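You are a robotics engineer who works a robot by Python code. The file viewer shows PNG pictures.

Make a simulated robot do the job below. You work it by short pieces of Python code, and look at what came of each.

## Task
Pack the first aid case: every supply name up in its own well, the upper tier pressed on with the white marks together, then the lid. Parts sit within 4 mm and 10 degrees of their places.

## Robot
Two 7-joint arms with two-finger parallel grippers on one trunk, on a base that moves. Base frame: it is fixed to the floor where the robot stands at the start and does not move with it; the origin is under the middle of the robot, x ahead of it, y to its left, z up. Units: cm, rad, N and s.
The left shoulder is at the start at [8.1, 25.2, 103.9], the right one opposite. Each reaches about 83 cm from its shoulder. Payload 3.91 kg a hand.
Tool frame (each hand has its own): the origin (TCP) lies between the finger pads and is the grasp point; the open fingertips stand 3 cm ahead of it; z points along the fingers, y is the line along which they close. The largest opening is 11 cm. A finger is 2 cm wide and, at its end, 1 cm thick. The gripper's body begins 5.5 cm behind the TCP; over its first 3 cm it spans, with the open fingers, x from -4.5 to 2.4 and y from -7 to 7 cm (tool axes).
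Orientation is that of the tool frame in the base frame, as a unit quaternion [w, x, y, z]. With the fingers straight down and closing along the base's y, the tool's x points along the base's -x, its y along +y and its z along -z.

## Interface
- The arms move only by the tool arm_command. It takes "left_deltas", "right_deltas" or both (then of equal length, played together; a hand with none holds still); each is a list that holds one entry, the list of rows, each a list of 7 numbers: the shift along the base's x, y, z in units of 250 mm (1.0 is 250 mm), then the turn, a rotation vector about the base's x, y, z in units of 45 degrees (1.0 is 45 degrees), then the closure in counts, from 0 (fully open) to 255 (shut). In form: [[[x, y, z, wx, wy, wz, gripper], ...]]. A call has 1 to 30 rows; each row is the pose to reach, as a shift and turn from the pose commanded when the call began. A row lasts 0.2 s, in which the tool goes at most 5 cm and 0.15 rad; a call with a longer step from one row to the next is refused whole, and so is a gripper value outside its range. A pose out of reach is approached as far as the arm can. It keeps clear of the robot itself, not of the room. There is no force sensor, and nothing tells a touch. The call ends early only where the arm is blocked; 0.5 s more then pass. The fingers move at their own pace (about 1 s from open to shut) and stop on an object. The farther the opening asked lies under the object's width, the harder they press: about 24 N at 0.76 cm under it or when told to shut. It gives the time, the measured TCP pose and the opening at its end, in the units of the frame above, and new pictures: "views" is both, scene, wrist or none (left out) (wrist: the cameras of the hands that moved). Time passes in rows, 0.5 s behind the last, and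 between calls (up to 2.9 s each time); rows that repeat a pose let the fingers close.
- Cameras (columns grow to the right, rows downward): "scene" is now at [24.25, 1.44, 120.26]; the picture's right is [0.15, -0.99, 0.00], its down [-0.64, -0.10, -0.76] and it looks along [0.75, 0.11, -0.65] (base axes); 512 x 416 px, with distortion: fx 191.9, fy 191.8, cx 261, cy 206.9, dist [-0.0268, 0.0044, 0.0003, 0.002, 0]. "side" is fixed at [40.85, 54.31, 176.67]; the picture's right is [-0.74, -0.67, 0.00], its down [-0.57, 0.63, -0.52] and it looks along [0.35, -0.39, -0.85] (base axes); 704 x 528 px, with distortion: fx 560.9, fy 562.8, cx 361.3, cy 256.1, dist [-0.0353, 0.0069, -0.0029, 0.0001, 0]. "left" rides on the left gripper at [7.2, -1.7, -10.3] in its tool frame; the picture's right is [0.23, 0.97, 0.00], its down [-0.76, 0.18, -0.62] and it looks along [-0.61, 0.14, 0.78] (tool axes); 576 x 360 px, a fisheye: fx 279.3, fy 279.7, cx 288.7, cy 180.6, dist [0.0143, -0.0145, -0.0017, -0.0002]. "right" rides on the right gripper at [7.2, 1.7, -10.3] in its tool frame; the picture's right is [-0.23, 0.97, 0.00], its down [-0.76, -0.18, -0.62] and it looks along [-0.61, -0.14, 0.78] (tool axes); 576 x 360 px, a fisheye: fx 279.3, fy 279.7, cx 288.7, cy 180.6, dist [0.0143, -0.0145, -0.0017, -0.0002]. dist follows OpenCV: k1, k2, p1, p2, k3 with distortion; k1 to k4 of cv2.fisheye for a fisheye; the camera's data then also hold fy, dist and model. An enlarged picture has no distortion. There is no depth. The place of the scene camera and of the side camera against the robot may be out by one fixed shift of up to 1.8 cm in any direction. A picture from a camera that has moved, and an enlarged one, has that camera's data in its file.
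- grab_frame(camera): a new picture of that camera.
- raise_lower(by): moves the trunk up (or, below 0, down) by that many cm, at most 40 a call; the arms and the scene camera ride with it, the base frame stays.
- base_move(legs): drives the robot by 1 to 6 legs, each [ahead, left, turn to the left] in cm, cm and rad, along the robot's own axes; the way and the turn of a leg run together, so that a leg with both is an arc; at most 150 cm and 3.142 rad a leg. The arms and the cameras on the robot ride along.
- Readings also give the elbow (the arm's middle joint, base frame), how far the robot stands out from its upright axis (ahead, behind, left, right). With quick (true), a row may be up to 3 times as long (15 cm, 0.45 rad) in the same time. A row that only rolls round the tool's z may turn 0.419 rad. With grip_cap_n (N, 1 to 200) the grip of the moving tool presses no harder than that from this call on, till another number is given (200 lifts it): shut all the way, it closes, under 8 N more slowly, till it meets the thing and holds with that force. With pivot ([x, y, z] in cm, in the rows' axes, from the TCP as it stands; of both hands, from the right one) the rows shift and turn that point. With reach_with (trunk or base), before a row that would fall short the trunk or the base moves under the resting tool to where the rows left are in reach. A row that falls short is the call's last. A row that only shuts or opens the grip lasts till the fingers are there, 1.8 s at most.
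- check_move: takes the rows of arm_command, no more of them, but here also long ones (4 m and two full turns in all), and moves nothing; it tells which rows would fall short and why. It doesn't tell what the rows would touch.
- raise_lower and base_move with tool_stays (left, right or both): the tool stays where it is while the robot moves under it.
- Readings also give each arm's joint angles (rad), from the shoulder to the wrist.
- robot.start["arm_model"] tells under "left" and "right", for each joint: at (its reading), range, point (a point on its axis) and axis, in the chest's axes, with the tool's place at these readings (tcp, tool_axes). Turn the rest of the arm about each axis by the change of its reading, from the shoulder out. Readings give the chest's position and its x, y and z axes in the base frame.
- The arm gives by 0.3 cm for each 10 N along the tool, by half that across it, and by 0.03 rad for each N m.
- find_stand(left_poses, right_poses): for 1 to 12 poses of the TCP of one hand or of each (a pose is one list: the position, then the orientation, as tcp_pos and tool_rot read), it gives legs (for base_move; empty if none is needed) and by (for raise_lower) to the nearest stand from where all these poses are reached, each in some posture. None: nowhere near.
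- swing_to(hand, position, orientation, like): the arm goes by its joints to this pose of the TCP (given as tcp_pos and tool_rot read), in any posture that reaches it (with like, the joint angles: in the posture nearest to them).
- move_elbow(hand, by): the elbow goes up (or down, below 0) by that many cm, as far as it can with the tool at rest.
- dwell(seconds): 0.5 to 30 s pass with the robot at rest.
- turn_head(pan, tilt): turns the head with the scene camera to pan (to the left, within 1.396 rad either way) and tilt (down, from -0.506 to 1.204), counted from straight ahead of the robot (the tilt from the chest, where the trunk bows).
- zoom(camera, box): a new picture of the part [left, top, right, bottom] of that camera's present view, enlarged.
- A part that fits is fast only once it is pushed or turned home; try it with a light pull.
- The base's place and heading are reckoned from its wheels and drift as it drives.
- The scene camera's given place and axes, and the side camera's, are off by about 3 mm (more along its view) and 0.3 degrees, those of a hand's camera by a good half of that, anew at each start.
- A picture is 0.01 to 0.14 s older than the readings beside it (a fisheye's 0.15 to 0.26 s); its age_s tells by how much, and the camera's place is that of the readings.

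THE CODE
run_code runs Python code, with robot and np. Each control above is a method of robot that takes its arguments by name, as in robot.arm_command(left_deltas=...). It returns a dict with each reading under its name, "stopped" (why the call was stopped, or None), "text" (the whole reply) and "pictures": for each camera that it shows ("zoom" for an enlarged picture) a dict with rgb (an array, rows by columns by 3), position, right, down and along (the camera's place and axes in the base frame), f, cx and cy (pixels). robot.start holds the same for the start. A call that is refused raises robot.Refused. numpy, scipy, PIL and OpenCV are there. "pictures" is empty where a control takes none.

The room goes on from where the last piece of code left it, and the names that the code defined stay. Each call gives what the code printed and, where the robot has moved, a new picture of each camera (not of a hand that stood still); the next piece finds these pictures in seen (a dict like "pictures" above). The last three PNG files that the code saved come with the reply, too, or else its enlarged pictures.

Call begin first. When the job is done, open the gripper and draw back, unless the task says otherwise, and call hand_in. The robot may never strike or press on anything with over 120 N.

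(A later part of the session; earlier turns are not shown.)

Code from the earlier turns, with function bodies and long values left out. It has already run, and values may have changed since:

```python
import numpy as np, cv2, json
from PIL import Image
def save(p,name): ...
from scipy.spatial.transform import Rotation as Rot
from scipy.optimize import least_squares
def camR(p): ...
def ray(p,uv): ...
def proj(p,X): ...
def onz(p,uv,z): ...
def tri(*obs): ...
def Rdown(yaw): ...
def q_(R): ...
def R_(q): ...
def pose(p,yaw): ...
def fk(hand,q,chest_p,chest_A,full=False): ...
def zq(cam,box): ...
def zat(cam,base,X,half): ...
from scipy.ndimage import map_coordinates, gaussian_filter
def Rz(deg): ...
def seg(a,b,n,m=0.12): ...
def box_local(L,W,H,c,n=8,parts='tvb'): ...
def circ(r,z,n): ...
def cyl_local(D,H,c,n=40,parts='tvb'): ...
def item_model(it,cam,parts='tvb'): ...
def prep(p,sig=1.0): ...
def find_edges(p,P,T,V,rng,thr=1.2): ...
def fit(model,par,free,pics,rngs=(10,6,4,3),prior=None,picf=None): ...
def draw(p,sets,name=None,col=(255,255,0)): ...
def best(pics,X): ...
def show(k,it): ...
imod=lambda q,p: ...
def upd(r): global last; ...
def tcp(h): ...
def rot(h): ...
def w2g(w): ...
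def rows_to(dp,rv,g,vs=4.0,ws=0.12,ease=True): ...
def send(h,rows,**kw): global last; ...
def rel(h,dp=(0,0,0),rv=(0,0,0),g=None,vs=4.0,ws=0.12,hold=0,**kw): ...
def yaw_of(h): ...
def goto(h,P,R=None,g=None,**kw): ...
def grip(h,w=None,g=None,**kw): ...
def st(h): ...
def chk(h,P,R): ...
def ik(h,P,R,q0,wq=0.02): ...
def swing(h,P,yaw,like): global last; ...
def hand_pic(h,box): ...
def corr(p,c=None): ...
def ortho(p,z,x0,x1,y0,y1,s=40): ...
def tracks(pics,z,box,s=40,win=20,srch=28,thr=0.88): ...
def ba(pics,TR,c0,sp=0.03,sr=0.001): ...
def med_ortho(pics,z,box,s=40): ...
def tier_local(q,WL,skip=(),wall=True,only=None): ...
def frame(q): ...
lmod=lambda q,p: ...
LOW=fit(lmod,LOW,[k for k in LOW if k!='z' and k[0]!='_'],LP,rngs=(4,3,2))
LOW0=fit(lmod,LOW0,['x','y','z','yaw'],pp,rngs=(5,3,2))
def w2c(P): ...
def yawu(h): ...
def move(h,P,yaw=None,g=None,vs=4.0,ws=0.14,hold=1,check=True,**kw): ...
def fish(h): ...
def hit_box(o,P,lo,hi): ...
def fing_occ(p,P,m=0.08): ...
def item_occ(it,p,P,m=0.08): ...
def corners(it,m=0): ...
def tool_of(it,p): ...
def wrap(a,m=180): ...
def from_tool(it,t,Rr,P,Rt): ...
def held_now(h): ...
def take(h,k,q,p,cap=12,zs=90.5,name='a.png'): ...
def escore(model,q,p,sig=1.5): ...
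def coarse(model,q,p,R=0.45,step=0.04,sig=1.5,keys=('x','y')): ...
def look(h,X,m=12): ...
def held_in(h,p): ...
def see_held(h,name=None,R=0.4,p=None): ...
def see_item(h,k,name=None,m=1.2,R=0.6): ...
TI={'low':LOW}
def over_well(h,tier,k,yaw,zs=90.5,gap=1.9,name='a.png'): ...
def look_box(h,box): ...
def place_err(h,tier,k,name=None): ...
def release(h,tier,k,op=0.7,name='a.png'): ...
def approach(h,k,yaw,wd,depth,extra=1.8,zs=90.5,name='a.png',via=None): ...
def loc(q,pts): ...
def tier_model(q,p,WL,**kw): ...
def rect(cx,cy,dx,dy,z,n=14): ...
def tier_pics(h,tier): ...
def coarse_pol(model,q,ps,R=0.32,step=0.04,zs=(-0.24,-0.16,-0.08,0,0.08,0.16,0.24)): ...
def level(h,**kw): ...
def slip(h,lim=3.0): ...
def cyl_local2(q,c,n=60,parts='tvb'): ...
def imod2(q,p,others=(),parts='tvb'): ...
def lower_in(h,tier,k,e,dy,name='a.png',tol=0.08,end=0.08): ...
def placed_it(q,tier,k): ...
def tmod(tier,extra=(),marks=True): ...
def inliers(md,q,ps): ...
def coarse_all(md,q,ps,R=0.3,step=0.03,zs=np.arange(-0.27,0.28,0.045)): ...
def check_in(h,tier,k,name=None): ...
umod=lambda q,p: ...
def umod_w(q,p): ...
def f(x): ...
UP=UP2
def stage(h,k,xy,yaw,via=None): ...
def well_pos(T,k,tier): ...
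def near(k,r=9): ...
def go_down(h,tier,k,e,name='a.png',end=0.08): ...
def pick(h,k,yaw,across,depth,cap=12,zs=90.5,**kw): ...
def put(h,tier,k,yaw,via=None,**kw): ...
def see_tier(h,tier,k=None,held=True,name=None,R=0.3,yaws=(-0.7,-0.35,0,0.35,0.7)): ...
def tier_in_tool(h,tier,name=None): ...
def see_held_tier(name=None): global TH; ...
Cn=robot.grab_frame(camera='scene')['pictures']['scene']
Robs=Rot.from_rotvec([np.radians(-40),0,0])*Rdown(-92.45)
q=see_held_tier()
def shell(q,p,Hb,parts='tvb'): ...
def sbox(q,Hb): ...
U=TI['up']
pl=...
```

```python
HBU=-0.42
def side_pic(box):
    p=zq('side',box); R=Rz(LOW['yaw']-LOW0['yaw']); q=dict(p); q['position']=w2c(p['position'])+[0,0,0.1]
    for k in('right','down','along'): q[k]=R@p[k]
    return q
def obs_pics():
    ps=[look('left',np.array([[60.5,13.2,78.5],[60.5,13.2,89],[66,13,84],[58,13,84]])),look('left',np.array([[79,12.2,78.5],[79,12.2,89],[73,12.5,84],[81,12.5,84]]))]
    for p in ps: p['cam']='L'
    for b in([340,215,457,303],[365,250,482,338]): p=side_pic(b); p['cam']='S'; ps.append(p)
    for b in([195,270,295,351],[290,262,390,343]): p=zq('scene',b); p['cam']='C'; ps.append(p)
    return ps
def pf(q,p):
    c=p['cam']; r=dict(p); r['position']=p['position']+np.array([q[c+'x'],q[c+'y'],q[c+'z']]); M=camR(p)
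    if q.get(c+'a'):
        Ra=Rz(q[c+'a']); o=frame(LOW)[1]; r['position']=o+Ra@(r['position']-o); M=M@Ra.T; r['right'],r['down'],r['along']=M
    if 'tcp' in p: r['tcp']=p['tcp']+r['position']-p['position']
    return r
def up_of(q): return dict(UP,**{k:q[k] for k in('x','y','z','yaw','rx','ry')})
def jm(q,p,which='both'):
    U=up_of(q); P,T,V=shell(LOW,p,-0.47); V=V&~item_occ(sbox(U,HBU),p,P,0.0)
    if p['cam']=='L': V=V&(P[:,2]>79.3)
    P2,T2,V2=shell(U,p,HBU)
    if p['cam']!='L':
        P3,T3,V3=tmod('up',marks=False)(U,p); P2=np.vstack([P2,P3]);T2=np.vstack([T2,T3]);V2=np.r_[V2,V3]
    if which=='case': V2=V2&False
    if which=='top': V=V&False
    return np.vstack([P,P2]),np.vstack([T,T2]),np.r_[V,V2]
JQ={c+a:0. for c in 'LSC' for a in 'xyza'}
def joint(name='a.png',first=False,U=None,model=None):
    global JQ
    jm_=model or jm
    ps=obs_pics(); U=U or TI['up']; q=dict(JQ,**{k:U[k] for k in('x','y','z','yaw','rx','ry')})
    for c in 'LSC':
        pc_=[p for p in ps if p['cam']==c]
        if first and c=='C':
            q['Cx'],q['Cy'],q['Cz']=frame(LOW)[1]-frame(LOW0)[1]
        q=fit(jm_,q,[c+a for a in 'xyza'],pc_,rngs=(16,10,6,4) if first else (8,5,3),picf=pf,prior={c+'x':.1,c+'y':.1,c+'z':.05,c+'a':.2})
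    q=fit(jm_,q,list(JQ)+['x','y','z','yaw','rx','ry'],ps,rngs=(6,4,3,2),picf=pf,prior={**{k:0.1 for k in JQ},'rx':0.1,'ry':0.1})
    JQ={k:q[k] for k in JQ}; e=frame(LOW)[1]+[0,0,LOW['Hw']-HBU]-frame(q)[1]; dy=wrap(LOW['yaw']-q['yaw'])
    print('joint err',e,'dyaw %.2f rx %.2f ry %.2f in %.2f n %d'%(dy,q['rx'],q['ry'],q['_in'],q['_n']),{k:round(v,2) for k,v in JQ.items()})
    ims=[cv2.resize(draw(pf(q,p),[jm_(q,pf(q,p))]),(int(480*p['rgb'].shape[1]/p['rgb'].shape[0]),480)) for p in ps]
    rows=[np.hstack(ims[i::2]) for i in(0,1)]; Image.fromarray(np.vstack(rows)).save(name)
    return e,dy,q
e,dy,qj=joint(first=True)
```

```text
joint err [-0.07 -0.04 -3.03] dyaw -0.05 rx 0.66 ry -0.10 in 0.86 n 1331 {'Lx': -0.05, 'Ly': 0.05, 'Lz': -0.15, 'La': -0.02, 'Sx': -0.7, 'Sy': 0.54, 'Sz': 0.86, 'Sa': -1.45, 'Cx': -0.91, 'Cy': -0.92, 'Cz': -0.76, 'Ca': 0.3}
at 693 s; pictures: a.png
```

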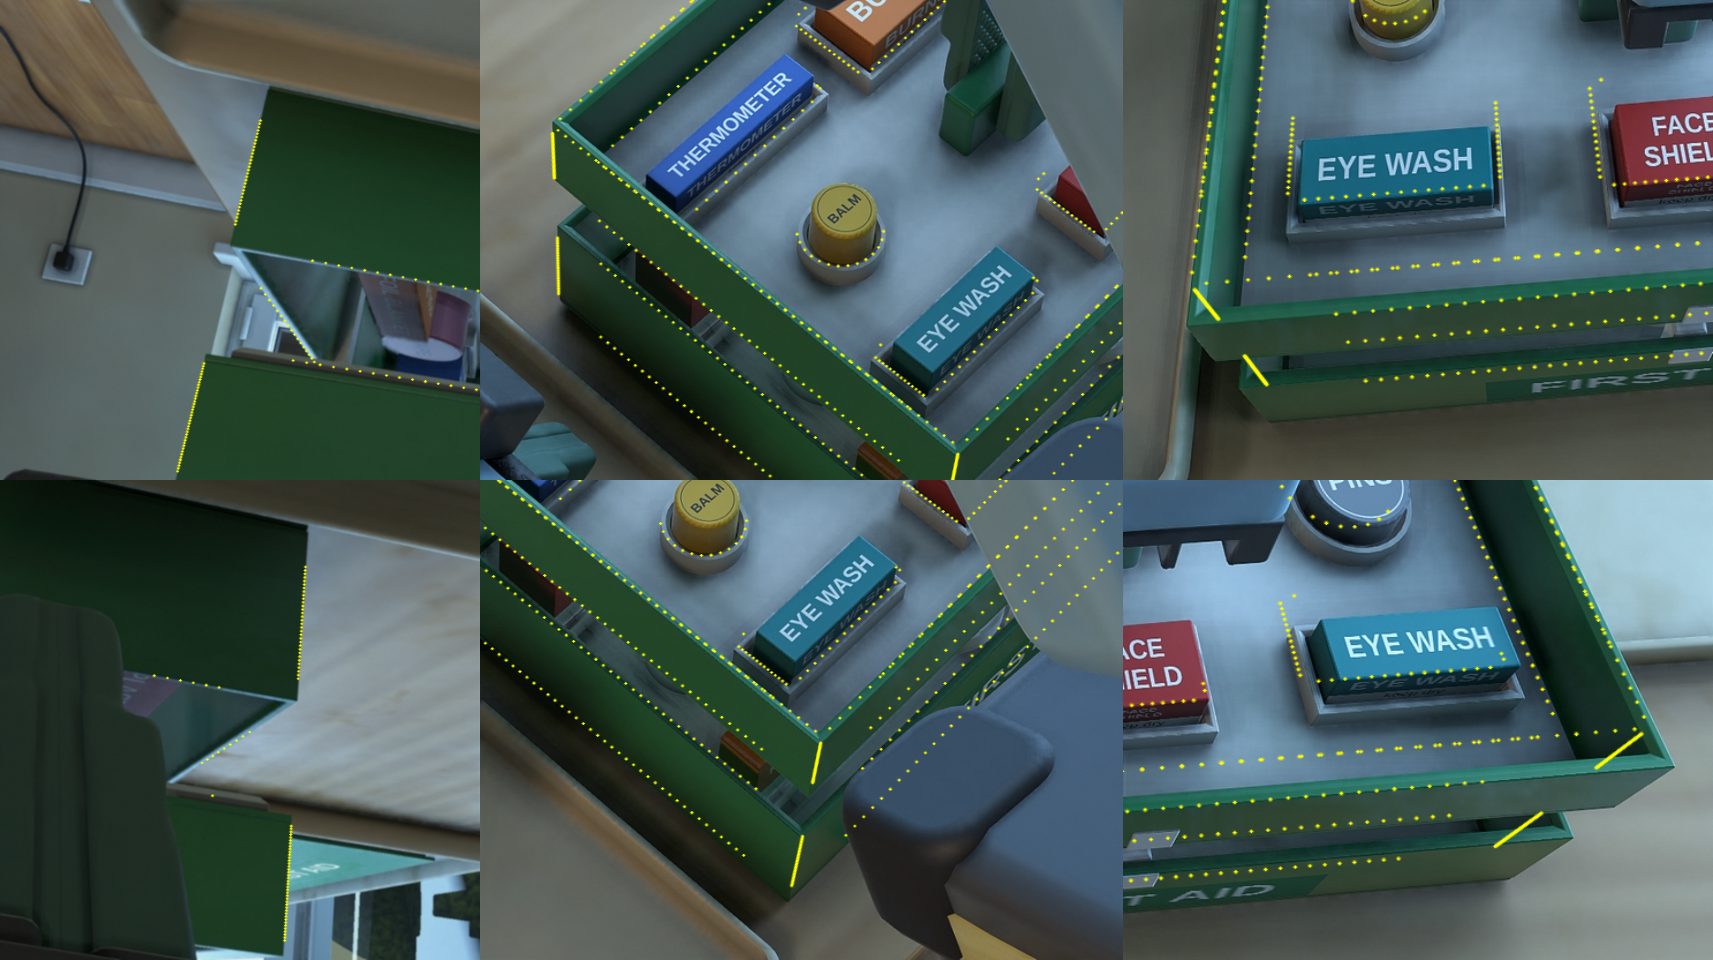

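```python
ps=obs_pics(); U=TI['up']
def wc(q,sx,sy,z): # corner on the +x/+y side of the base frame
    R,o=frame(q); s=1 if abs(wrap(q['yaw'],360))<90 else -1; return o+R@[s*sx*q['A']/2,s*sy*q['B']/2,z]
pts={'C':[(4,wc(U,-1,1,U['Hw']),(56.3,280)),(5,wc(U,-1,-1,U['Hw']),(476.7,248.7)),(4,wc(LOW,-1,1,LOW['Hw']),(102,336)),(5,wc(LOW,-1,-1,LOW['Hw']),(389,310))],
'S':[(2,wc(U,1,1,U['Hw']),(80.3,134)),(2,wc(U,-1,1,U['Hw']),(525,497)),(2,wc(LOW,1,1,LOW['Hw']),(85,255))]}
for c in 'SC':
    ks=[c+a for a in 'xyza']
    f=lambda x:np.r_[np.concatenate([proj(pf(dict(JQ,**dict(zip(ks,x))),ps[i]),X)[0]-uv for i,X,uv in pts[c]]),x[3]*5,(x[2]*8 if c=='S' else 0)]
    s=least_squares(f,np.zeros(4)); print(c,s.x,s.fun); JQ.update(zip(ks,map(float,s.x)))
def joint(name='a.png',U=None,model=None,r0=(4,3)):
    global JQ
    jm_=model or jm
    ps=obs_pics(); U=U or TI['up']; q=dict(JQ,**{k:U[k] for k in('x','y','z','yaw','rx','ry')}); keys=('x','y','z','yaw','rx','ry')
    for c in 'LC':
        pc_=[p for p in ps if p['cam']==c]; md=lambda q,p:jm_(q,p,'case')
        a=np.arange(-0.3,0.31,0.05); bs=[]
        cand=[dict(q,**{c+'x':q[c+'x']+i,c+('y' if c=='C' else 'z'):q[c+('y' if c=='C' else 'z')]+j}) for i in a for j in a]
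        pre=[(p,)+md(q,pf(q,p)) for p in pc_]
        def sc_(qq):
            t=0
            for p,P,T,V in pre:
                pp=pf(qq,p); uv=proj(pp,P[V]); tt=proj(pp,P[V]+0.01*T[V])-uv; tt/=np.linalg.norm(tt,axis=1)[:,None]; n=np.c_[-tt[:,1],tt[:,0]]; g=prep(p,1.5)
                f=lambda U:np.stack([map_coordinates(g[:,:,c_],[U[:,1],U[:,0]],order=1,mode='nearest') for c_ in range(3)],-1)
                t+=np.minimum(np.linalg.norm(f(uv+1.5*n)-f(uv-1.5*n),axis=1),16).sum()
            return t
        q=max(cand,key=sc_)
    q=fit(jm_,q,list(keys),ps,rngs=(10,7,5),picf=pf,prior={'rx':0.03,'ry':0.03,'z':0.03})
    q=fit(jm_,q,list(JQ)+list(keys),ps,rngs=(4,3,2),picf=pf,prior={**{k:0.05 for k in JQ},'rx':0.05,'ry':0.05})
    JQ={k:q[k] for k in JQ}; e=frame(LOW)[1]+[0,0,ZGOAL]-frame(q)[1]; dy=wrap(LOW['yaw']-q['yaw'])
    print('joint err',e,'dyaw %.2f rx %.2f ry %.2f in %.2f n %d'%(dy,q['rx'],q['ry'],q['_in'],q['_n']),{k:round(v,2) for k,v in JQ.items()})
    ims=[cv2.resize(draw(pf(q,p),[jm_(q,pf(q,p))]),(int(420*p['rgb'].shape[1]/p['rgb'].shape[0]),420)) for p in ps]
    rows=[np.hstack(ims[i::2]) for i in(0,1)]; Image.fromarray(np.vstack(rows)).save(name)
    return e,dy,q
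ZGOAL=LOW['Hw']-HBU
e,dy,qj=joint()
```

```text
S [-0.04  0.   -0.01 -0.52] [-0.67  2.16 -0.43  1.47  1.19 -3.93 -2.62 -0.08]
C [ 0.04 -0.81 -1.04  0.24] [-0.17  0.81 -0.39 -1.61  0.28 -0.55  0.38  1.47  1.22  0.  ]
joint err [-0.08 -0.06 -2.91] dyaw -0.07 rx 0.07 ry -0.02 in 0.94 n 1679 {'Lx': -0.04, 'Ly': 0.06, 'Lz': -0.15, 'La': -0.02, 'Sx': 0.02, 'Sy': -0.12, 'Sz': -0.29, 'Sa': -0.2, 'Cx': 0.05, 'Cy': -0.89, 'Cz': -1.15, 'Ca': 0.24}
at 693 s; pictures: a.png
```

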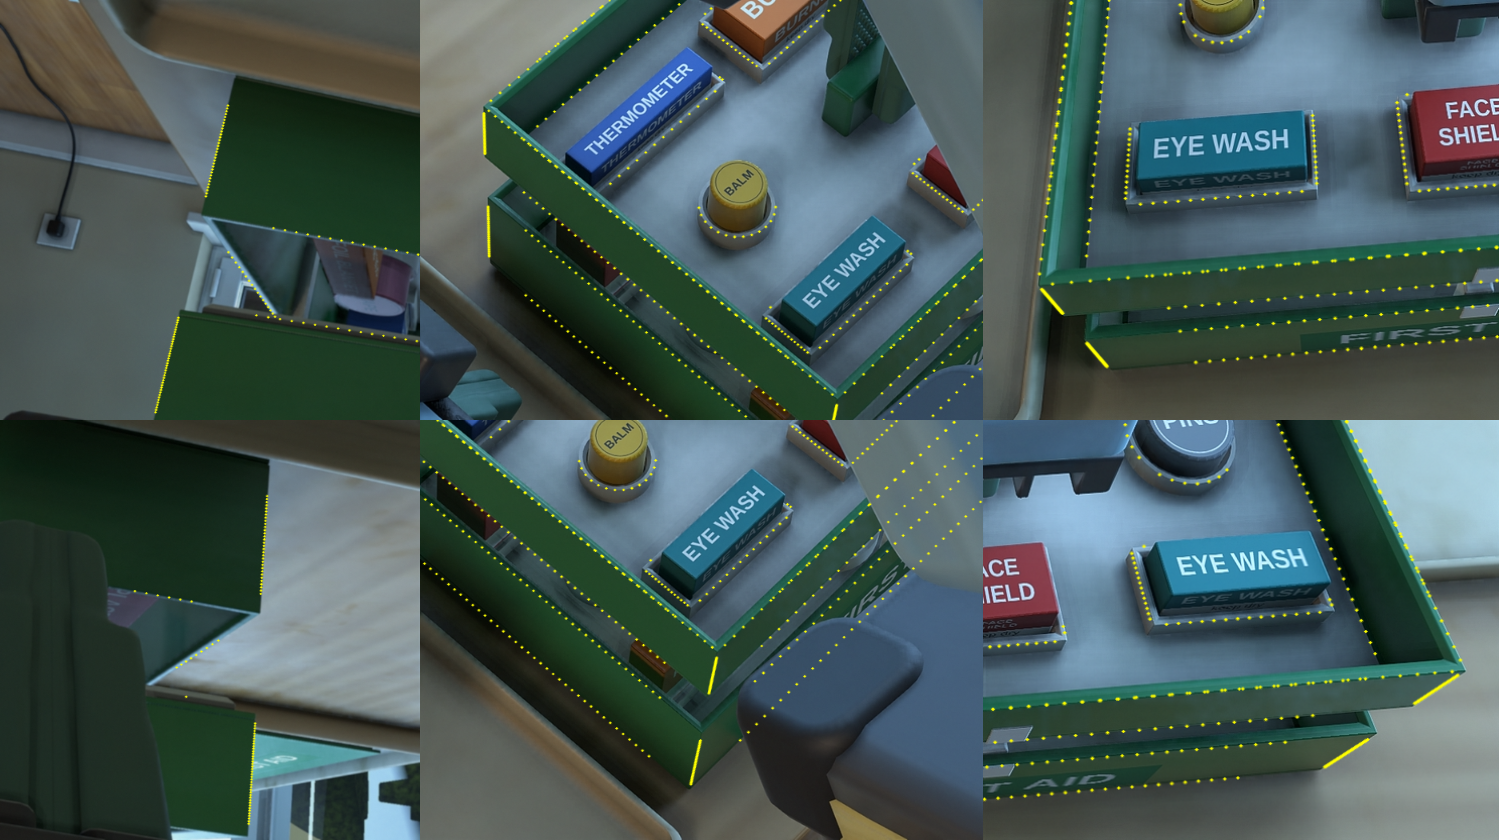

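```python
def step(e,dy,gap,q,gn=1.0,**kw):
    d=np.array([e[0]*gn,e[1]*gn,e[2]+gap]); rel('right',d,(0,0,np.radians(dy)*gn),vs=0.35,hold=3)
    U=dict(q,x=q['x']+d[0],y=q['y']+d[1],z=q['z']+d[2],yaw=q['yaw']+dy*gn); st('right'); return joint(U=U,**kw)
e,dy,qj=step(e,0,0.85,qj)
```

```text
right t 694.6 tcp [69.3  -0.37 87.99] yaw -92.43 zax [0.0014, -0.0014, -1.0] w 1.35 q [2.768, 0.253, -2.169, 2.084, 1.986, -0.965, 3.007] elb [62.02, -25.25, 123.87]
joint err [ 0.07  0.05 -0.7 ] dyaw -0.04 rx -0.05 ry -0.22 in 0.95 n 1700 {'Lx': 0.0, 'Ly': 0.06, 'Lz': -0.19, 'La': 0.38, 'Sx': 0.07, 'Sy': -0.16, 'Sz': -0.4, 'Sa': -0.12, 'Cx': 0.06, 'Cy': -0.84, 'Cz': -1.18, 'Ca': 0.15}
at 695 s; pictures: scene, right, side, a.png
```

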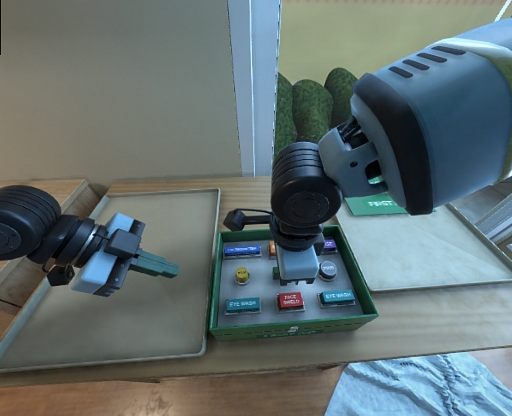

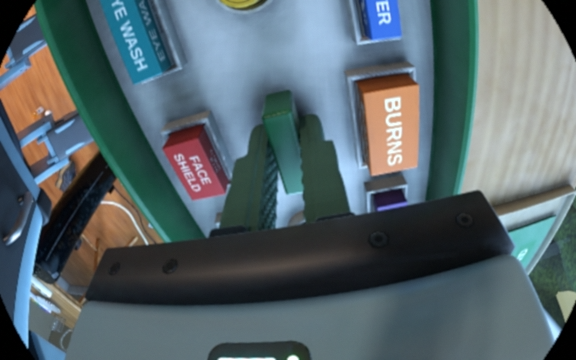

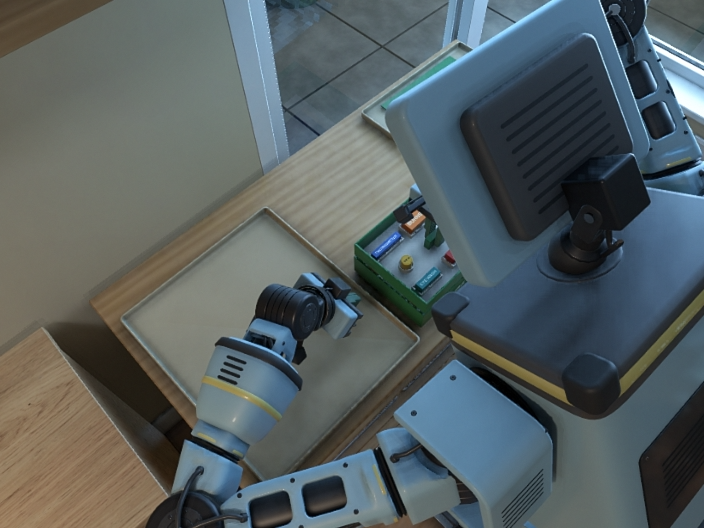

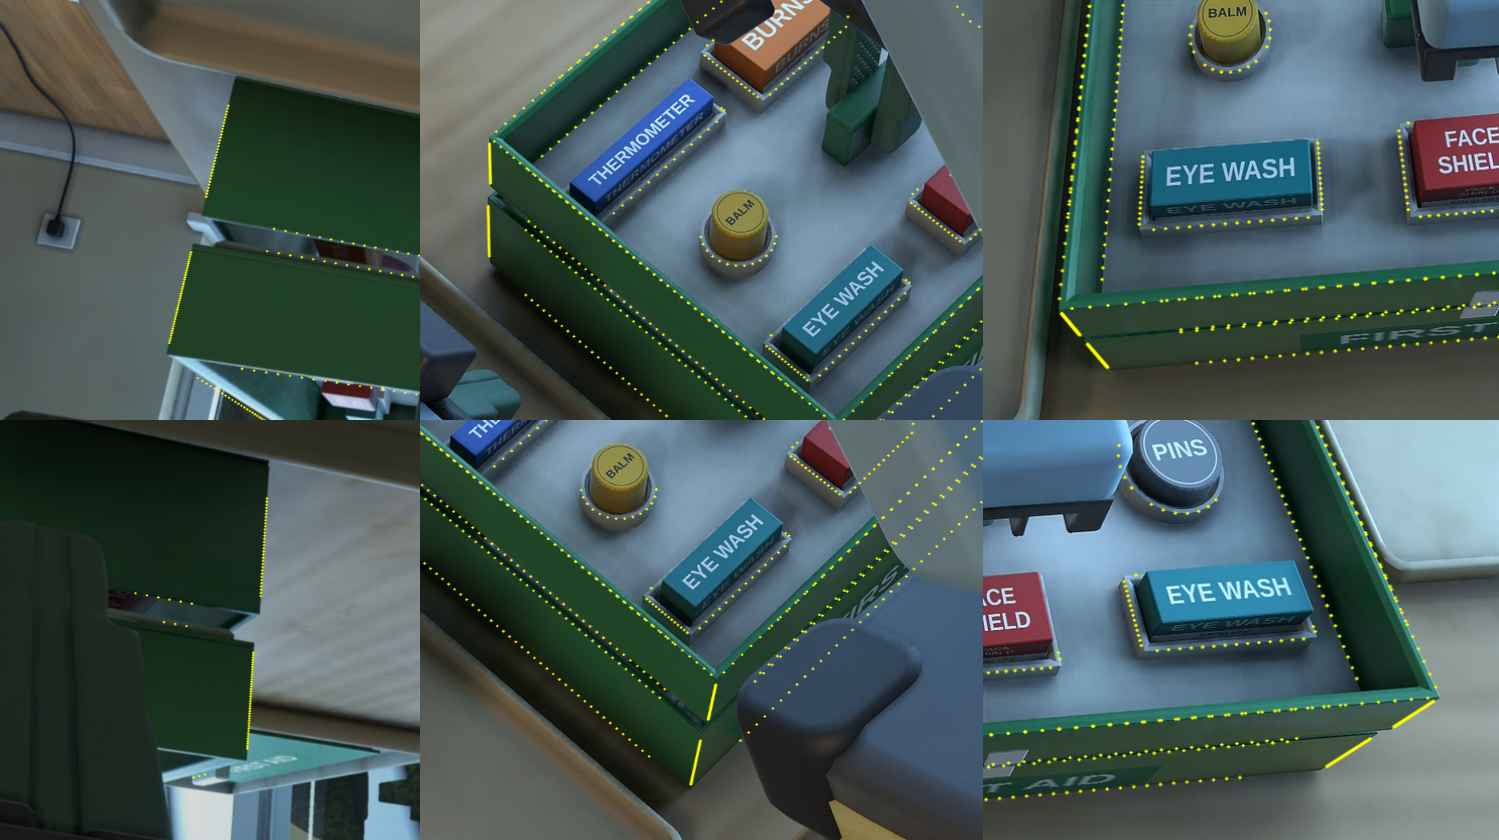

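```python
e,dy,qj=step(e,0,0.0,qj,gn=0.7); q=see_held_tier()
def seam(name):
    ps=[look('left',np.array([[60.5,13.2,82],[60.5,13.2,85],[64,13,83],[59.5,13,83]]),m=4),look('left',np.array([[79,12.2,82],[79,12.2,85],[75.5,12.5,83],[80,12.5,83]]),m=4)]
    Image.fromarray(np.hstack([p['rgb'][::-1,::-1] for p in ps])).save(name)
seam('b.png')
```

```text
right t 695.9 tcp [69.47 -0.27 87.25] yaw -92.43 zax [0.0013, -0.0043, -1.0] w 1.35 q [2.765, 0.236, -2.19, 2.082, 1.977, -0.941, 3.012] elb [62.17, -25.04, 123.16]
joint err [ 0.01 -0.05  0.08] dyaw -0.07 rx 0.16 ry -0.32 in 0.97 n 1730 {'Lx': -0.16, 'Ly': 0.08, 'Lz': -0.12, 'La': -0.49, 'Sx': 0.12, 'Sy': -0.18, 'Sz': -0.51, 'Sa': -0.04, 'Cx': 0.06, 'Cy': -0.82, 'Cz': -1.16, 'Ca': 0.12}
tier in tool [-0.02  0.02  3.63] tilt in tool [-0.23 -0.04] world [69.42 -0.2  83.48] yaw 177.66 rx 0.03 ry -0.03 in 0.94 n 226 s 7.9 w 1.35
at 696 s; pictures: scene, right, side, a.png, b.png
```

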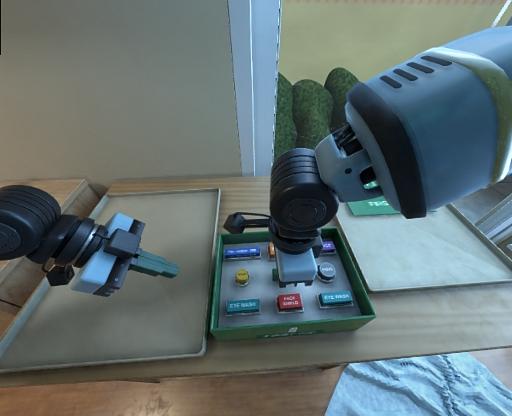

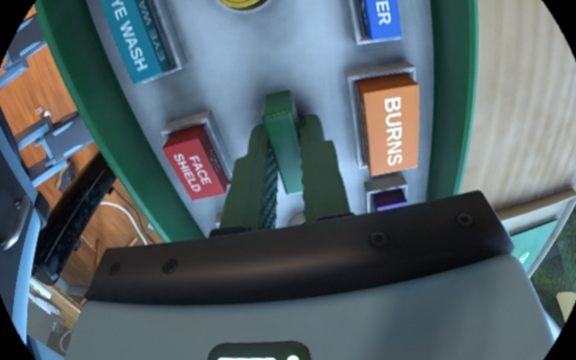

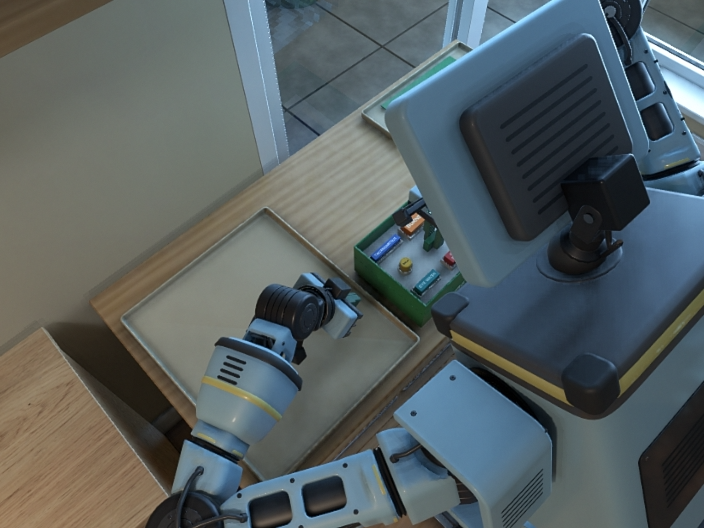

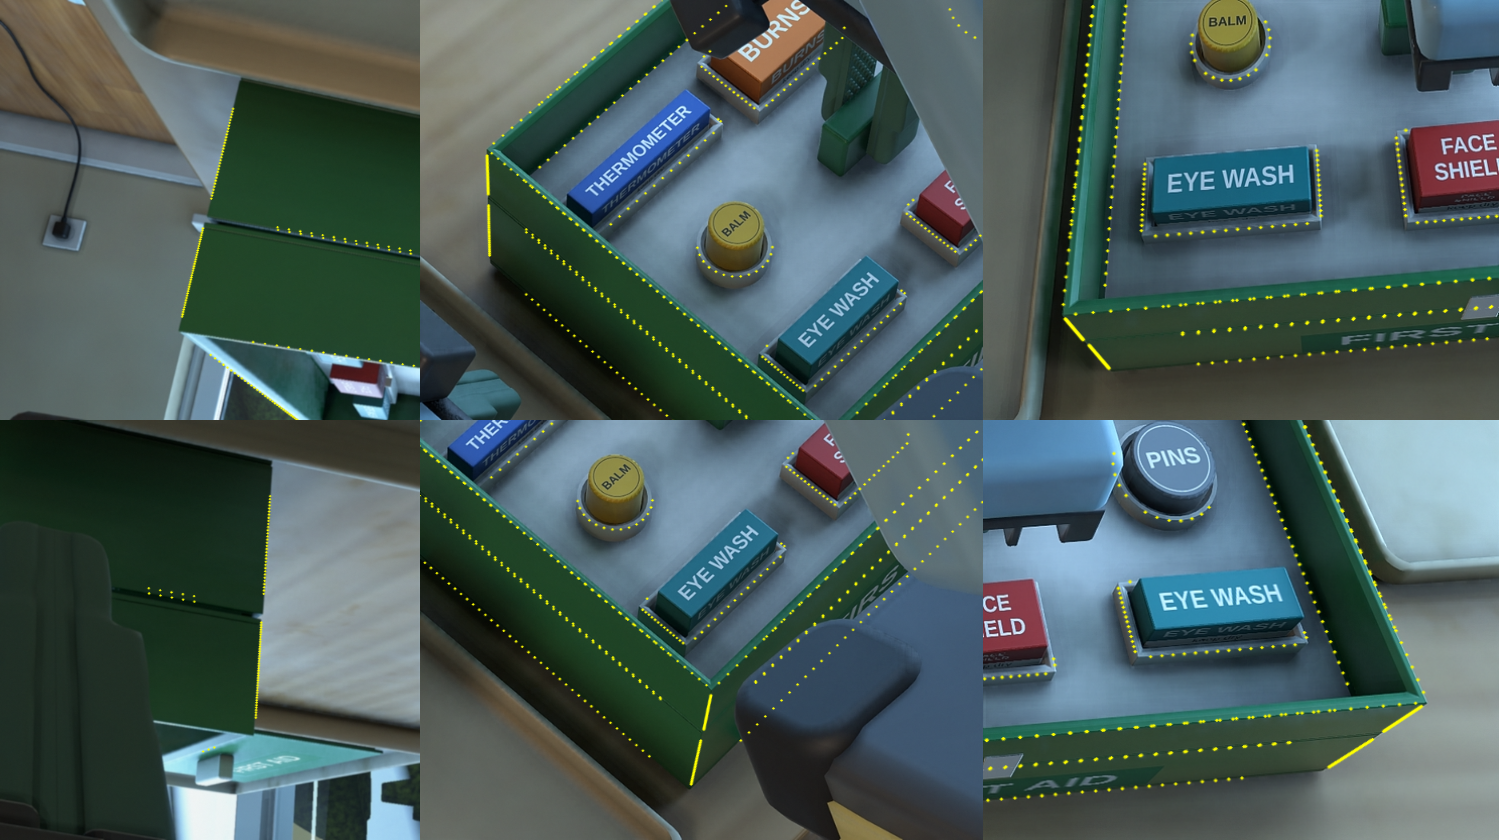

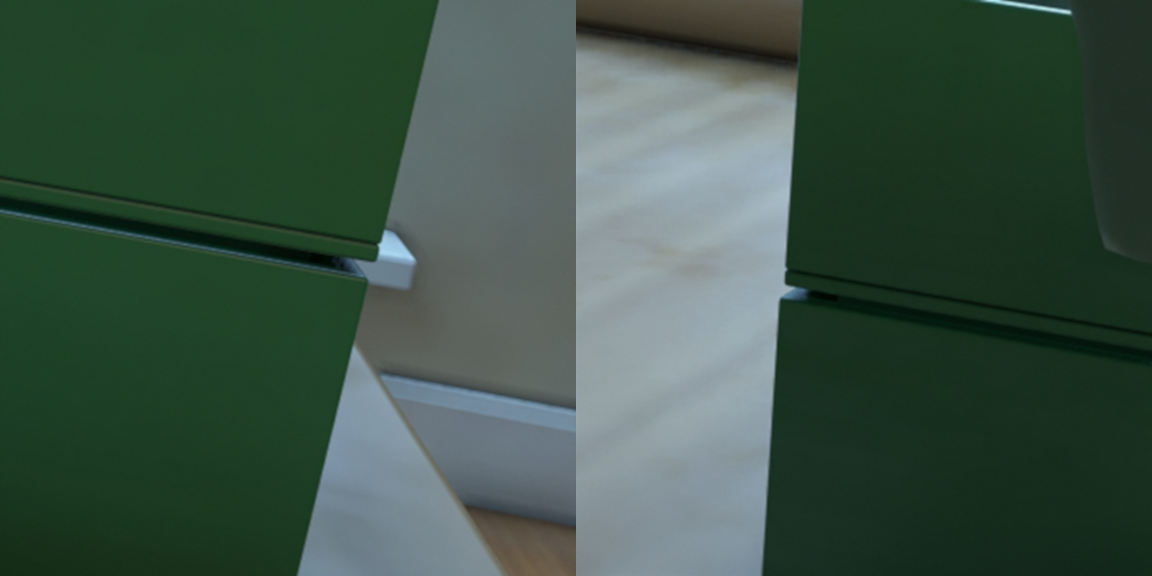

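```python
def seam_im():
    ps=[look('left',np.array([[60.5,13.2,82.3],[60.5,13.2,84.3],[63,13,83],[60,13,83]]),m=2),look('left',np.array([[79,12.2,82.3],[79,12.2,84.3],[76.5,12.5,83],[79.5,12.5,83]]),m=2)]
    return np.vstack([cv2.resize(p['rgb'][::-1,::-1],(360,360)) for p in ps])
ims=[seam_im()]; pushed=0
for i in range(3):
    rel('right',(0,0,-0.3),vs=0.15,hold=2); pushed+=0.3; print(pushed,tcp('right')); q=see_held_tier(); ims.append(seam_im())
Image.fromarray(np.clip(np.hstack(ims)*1.6,0,255).astype(np.uint8)).save('a.png')
```

```text
0.3 [69.47 -0.27 87.25]
tier in tool [-0.02  0.02  3.62] tilt in tool [-0.13 -0.06] world [69.41 -0.21 83.48] yaw 177.66 rx 0.13 ry -0.01 in 0.96 n 224 s 7.9 w 1.35
0.6 [69.47 -0.27 87.25]
tier in tool [-0.02  0.02  3.63] tilt in tool [-0.12 -0.05] world [69.42 -0.2  83.47] yaw 177.66 rx 0.13 ry 0.01 in 0.96 n 224 s 7.9 w 1.35
0.8999999999999999 [69.47 -0.27 87.25]
tier in tool [-0.02  0.02  3.63] tilt in tool [-0.13  0.01] world [69.42 -0.2  83.47] yaw 177.66 rx 0.12 ry -0.01 in 0.95 n 225 s 7.9 w 1.35
at 699 s; pictures: scene, side, a.png
```

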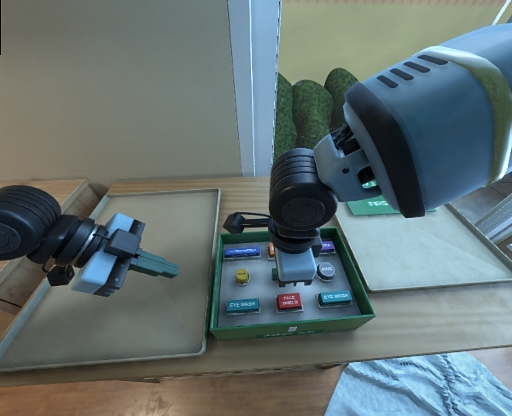

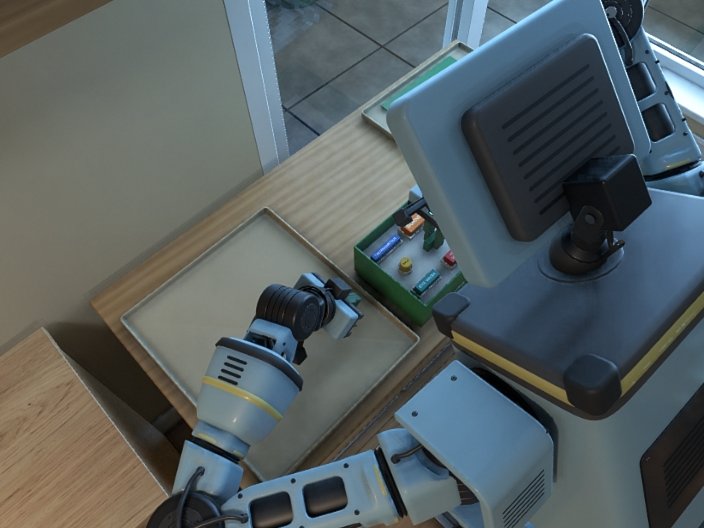

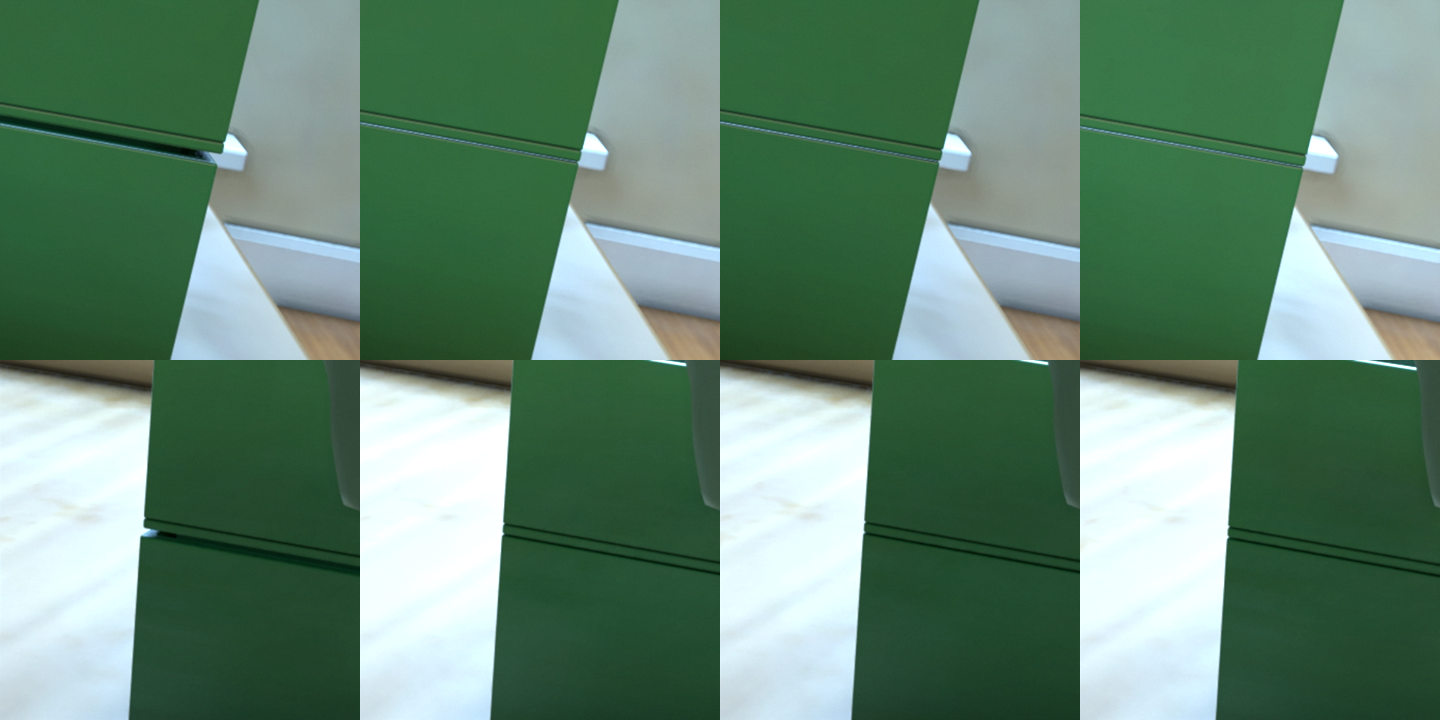

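```python
def foot_im():
    return cv2.resize(zq('scene',[205,305,255,346])['rgb'],(360,292))
ims=[np.vstack([seam_im(),foot_im()])]
for dz in (0.7,0.25,0.25):
    rel('right',(0,0,dz),vs=0.15,hold=2); print(tcp('right')); ims.append(np.vstack([seam_im(),foot_im()]))
Image.fromarray(np.clip(np.hstack(ims)*1.6,0,255).astype(np.uint8)).save('a.png')
```

```text
[69.47 -0.27 87.25]
[69.47 -0.27 87.25]
[69.3  -0.32 87.19]
at 702 s; pictures: scene, side, a.png
```

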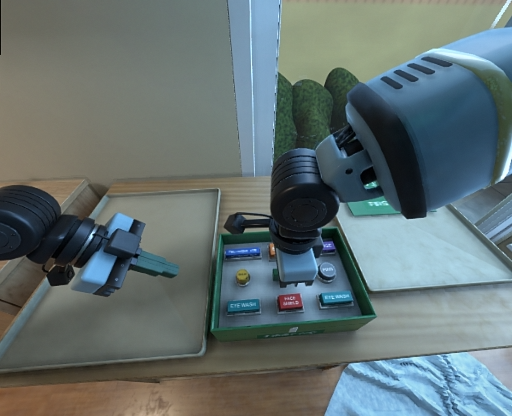

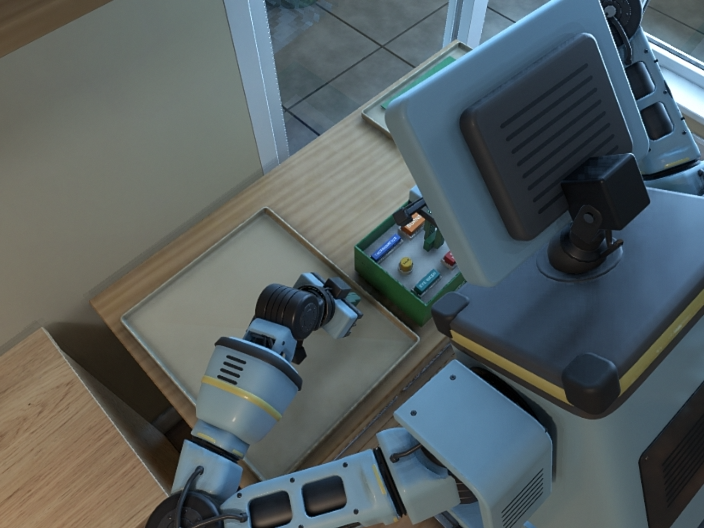

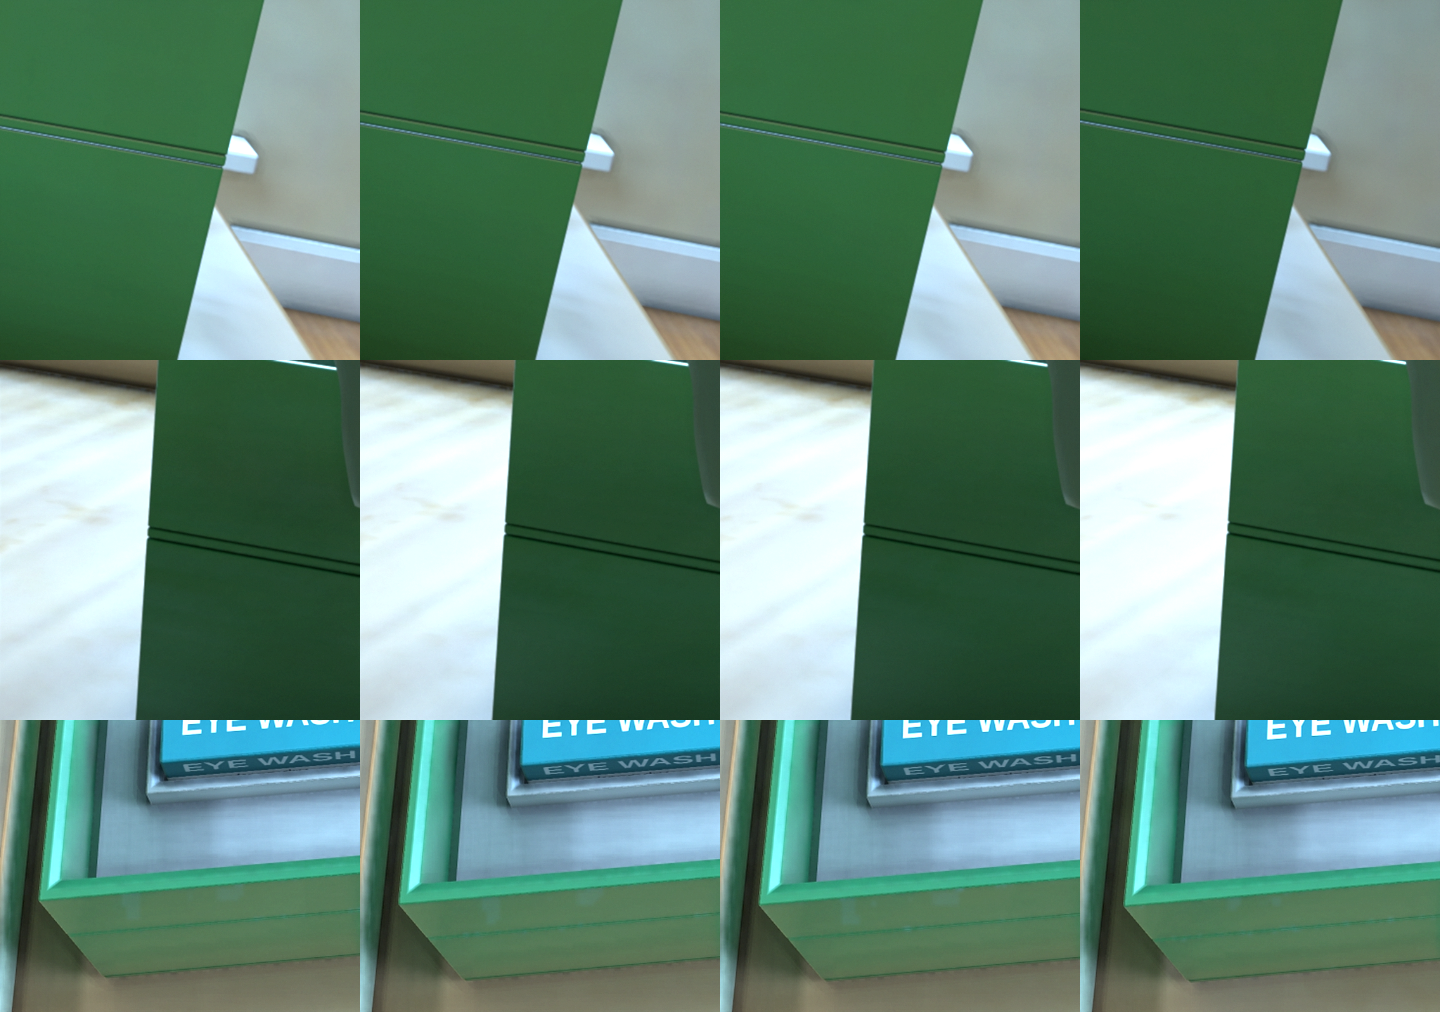

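```python
ims=[ims[-1]]
rel('right',(0,0,0.3),vs=0.15,hold=2); print(tcp('right')); ims.append(np.vstack([seam_im(),foot_im()]))
rel('right',(0,0,-0.9),vs=0.15,hold=2); print(tcp('right')); ims.append(np.vstack([seam_im(),foot_im()]))
Image.fromarray(np.clip(np.hstack(ims)*1.6,0,255).astype(np.uint8)).save('a.png'); q=see_held_tier()
```

```text
[69.29 -0.34 87.9 ]
[69.41 -0.35 87.23]
tier in tool [-0.02  0.02  3.63] tilt in tool [-0.12 -0.1 ] world [69.29 -0.4  83.52] yaw 177.56 rx 0.06 ry 0.14 in 0.96 n 222 s 7.8 w 1.35
at 705 s; pictures: scene, side, a.png
```

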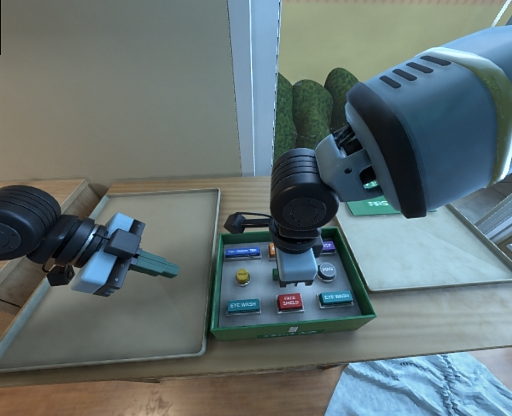

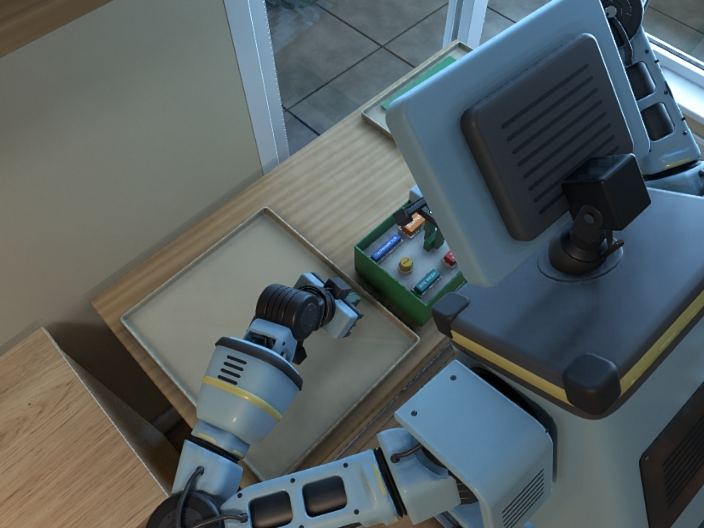

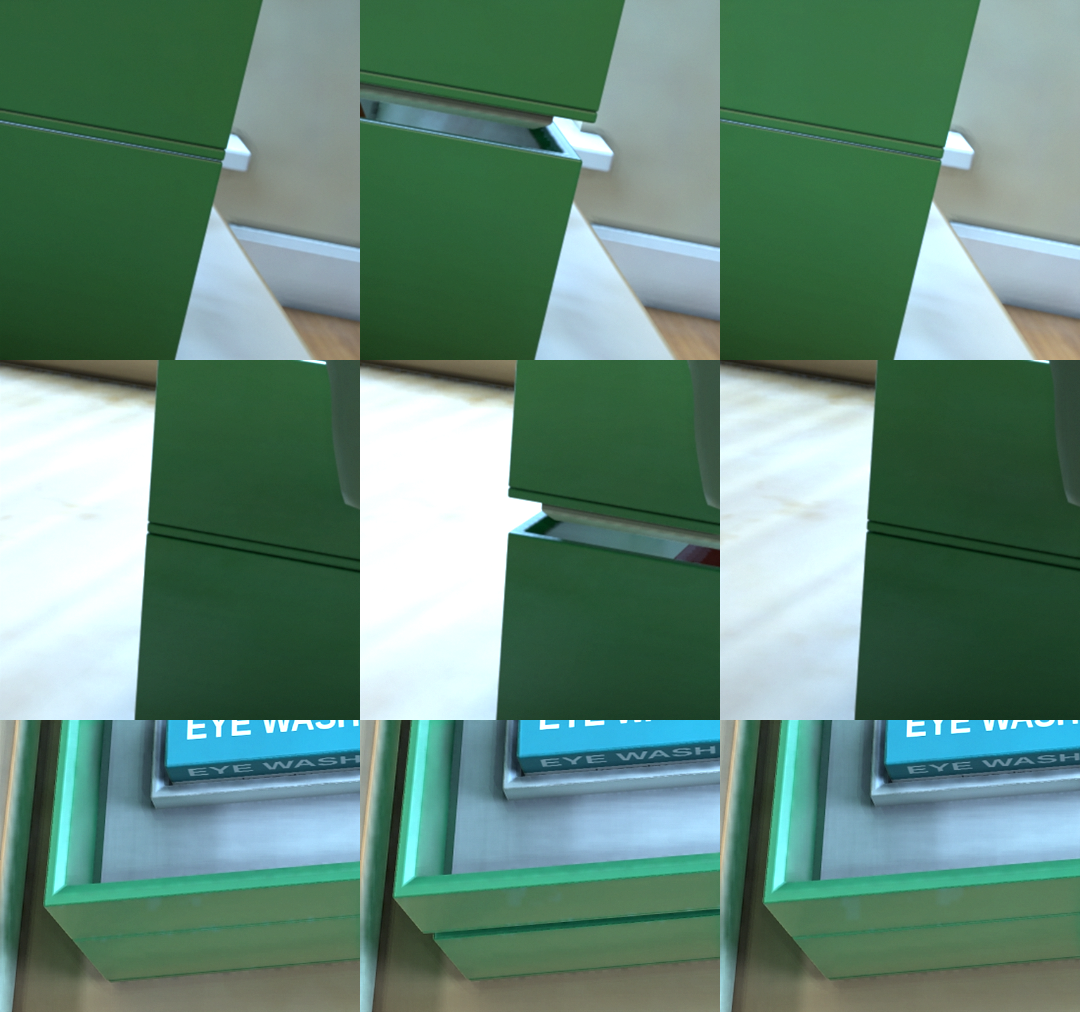

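```python
rel('right',(0.05,0.05,-0.65),vs=0.15,hold=4); ims=[seam_im()]; print(tcp('right'))
rel('right',(0,0,0.78),vs=0.15,hold=2); ims.append(seam_im())
rel('right',(0,0,0.3),vs=0.1,hold=3); ims.append(seam_im()); print(tcp('right'))
rel('right',(0,0,-0.7),vs=0.15,hold=2); rel('right',(0,0,0.35),vs=0.15,hold=1); ims.append(seam_im())
Image.fromarray(np.clip(np.hstack(ims)*1.6,0,255).astype(np.uint8)).save('a.png'); q=see_held_tier('b.png')
```

```text
[69.41 -0.34 87.23]
[69.41 -0.34 87.23]
tier in tool [-0.01  0.02  3.62] tilt in tool [-0.12 -0.05] world [69.28 -0.4  83.52] yaw 177.56 rx 0.06 ry 0.13 in 0.95 n 226 s 7.9 w 1.35
at 712 s; pictures: scene, side, a.png, b.png
```

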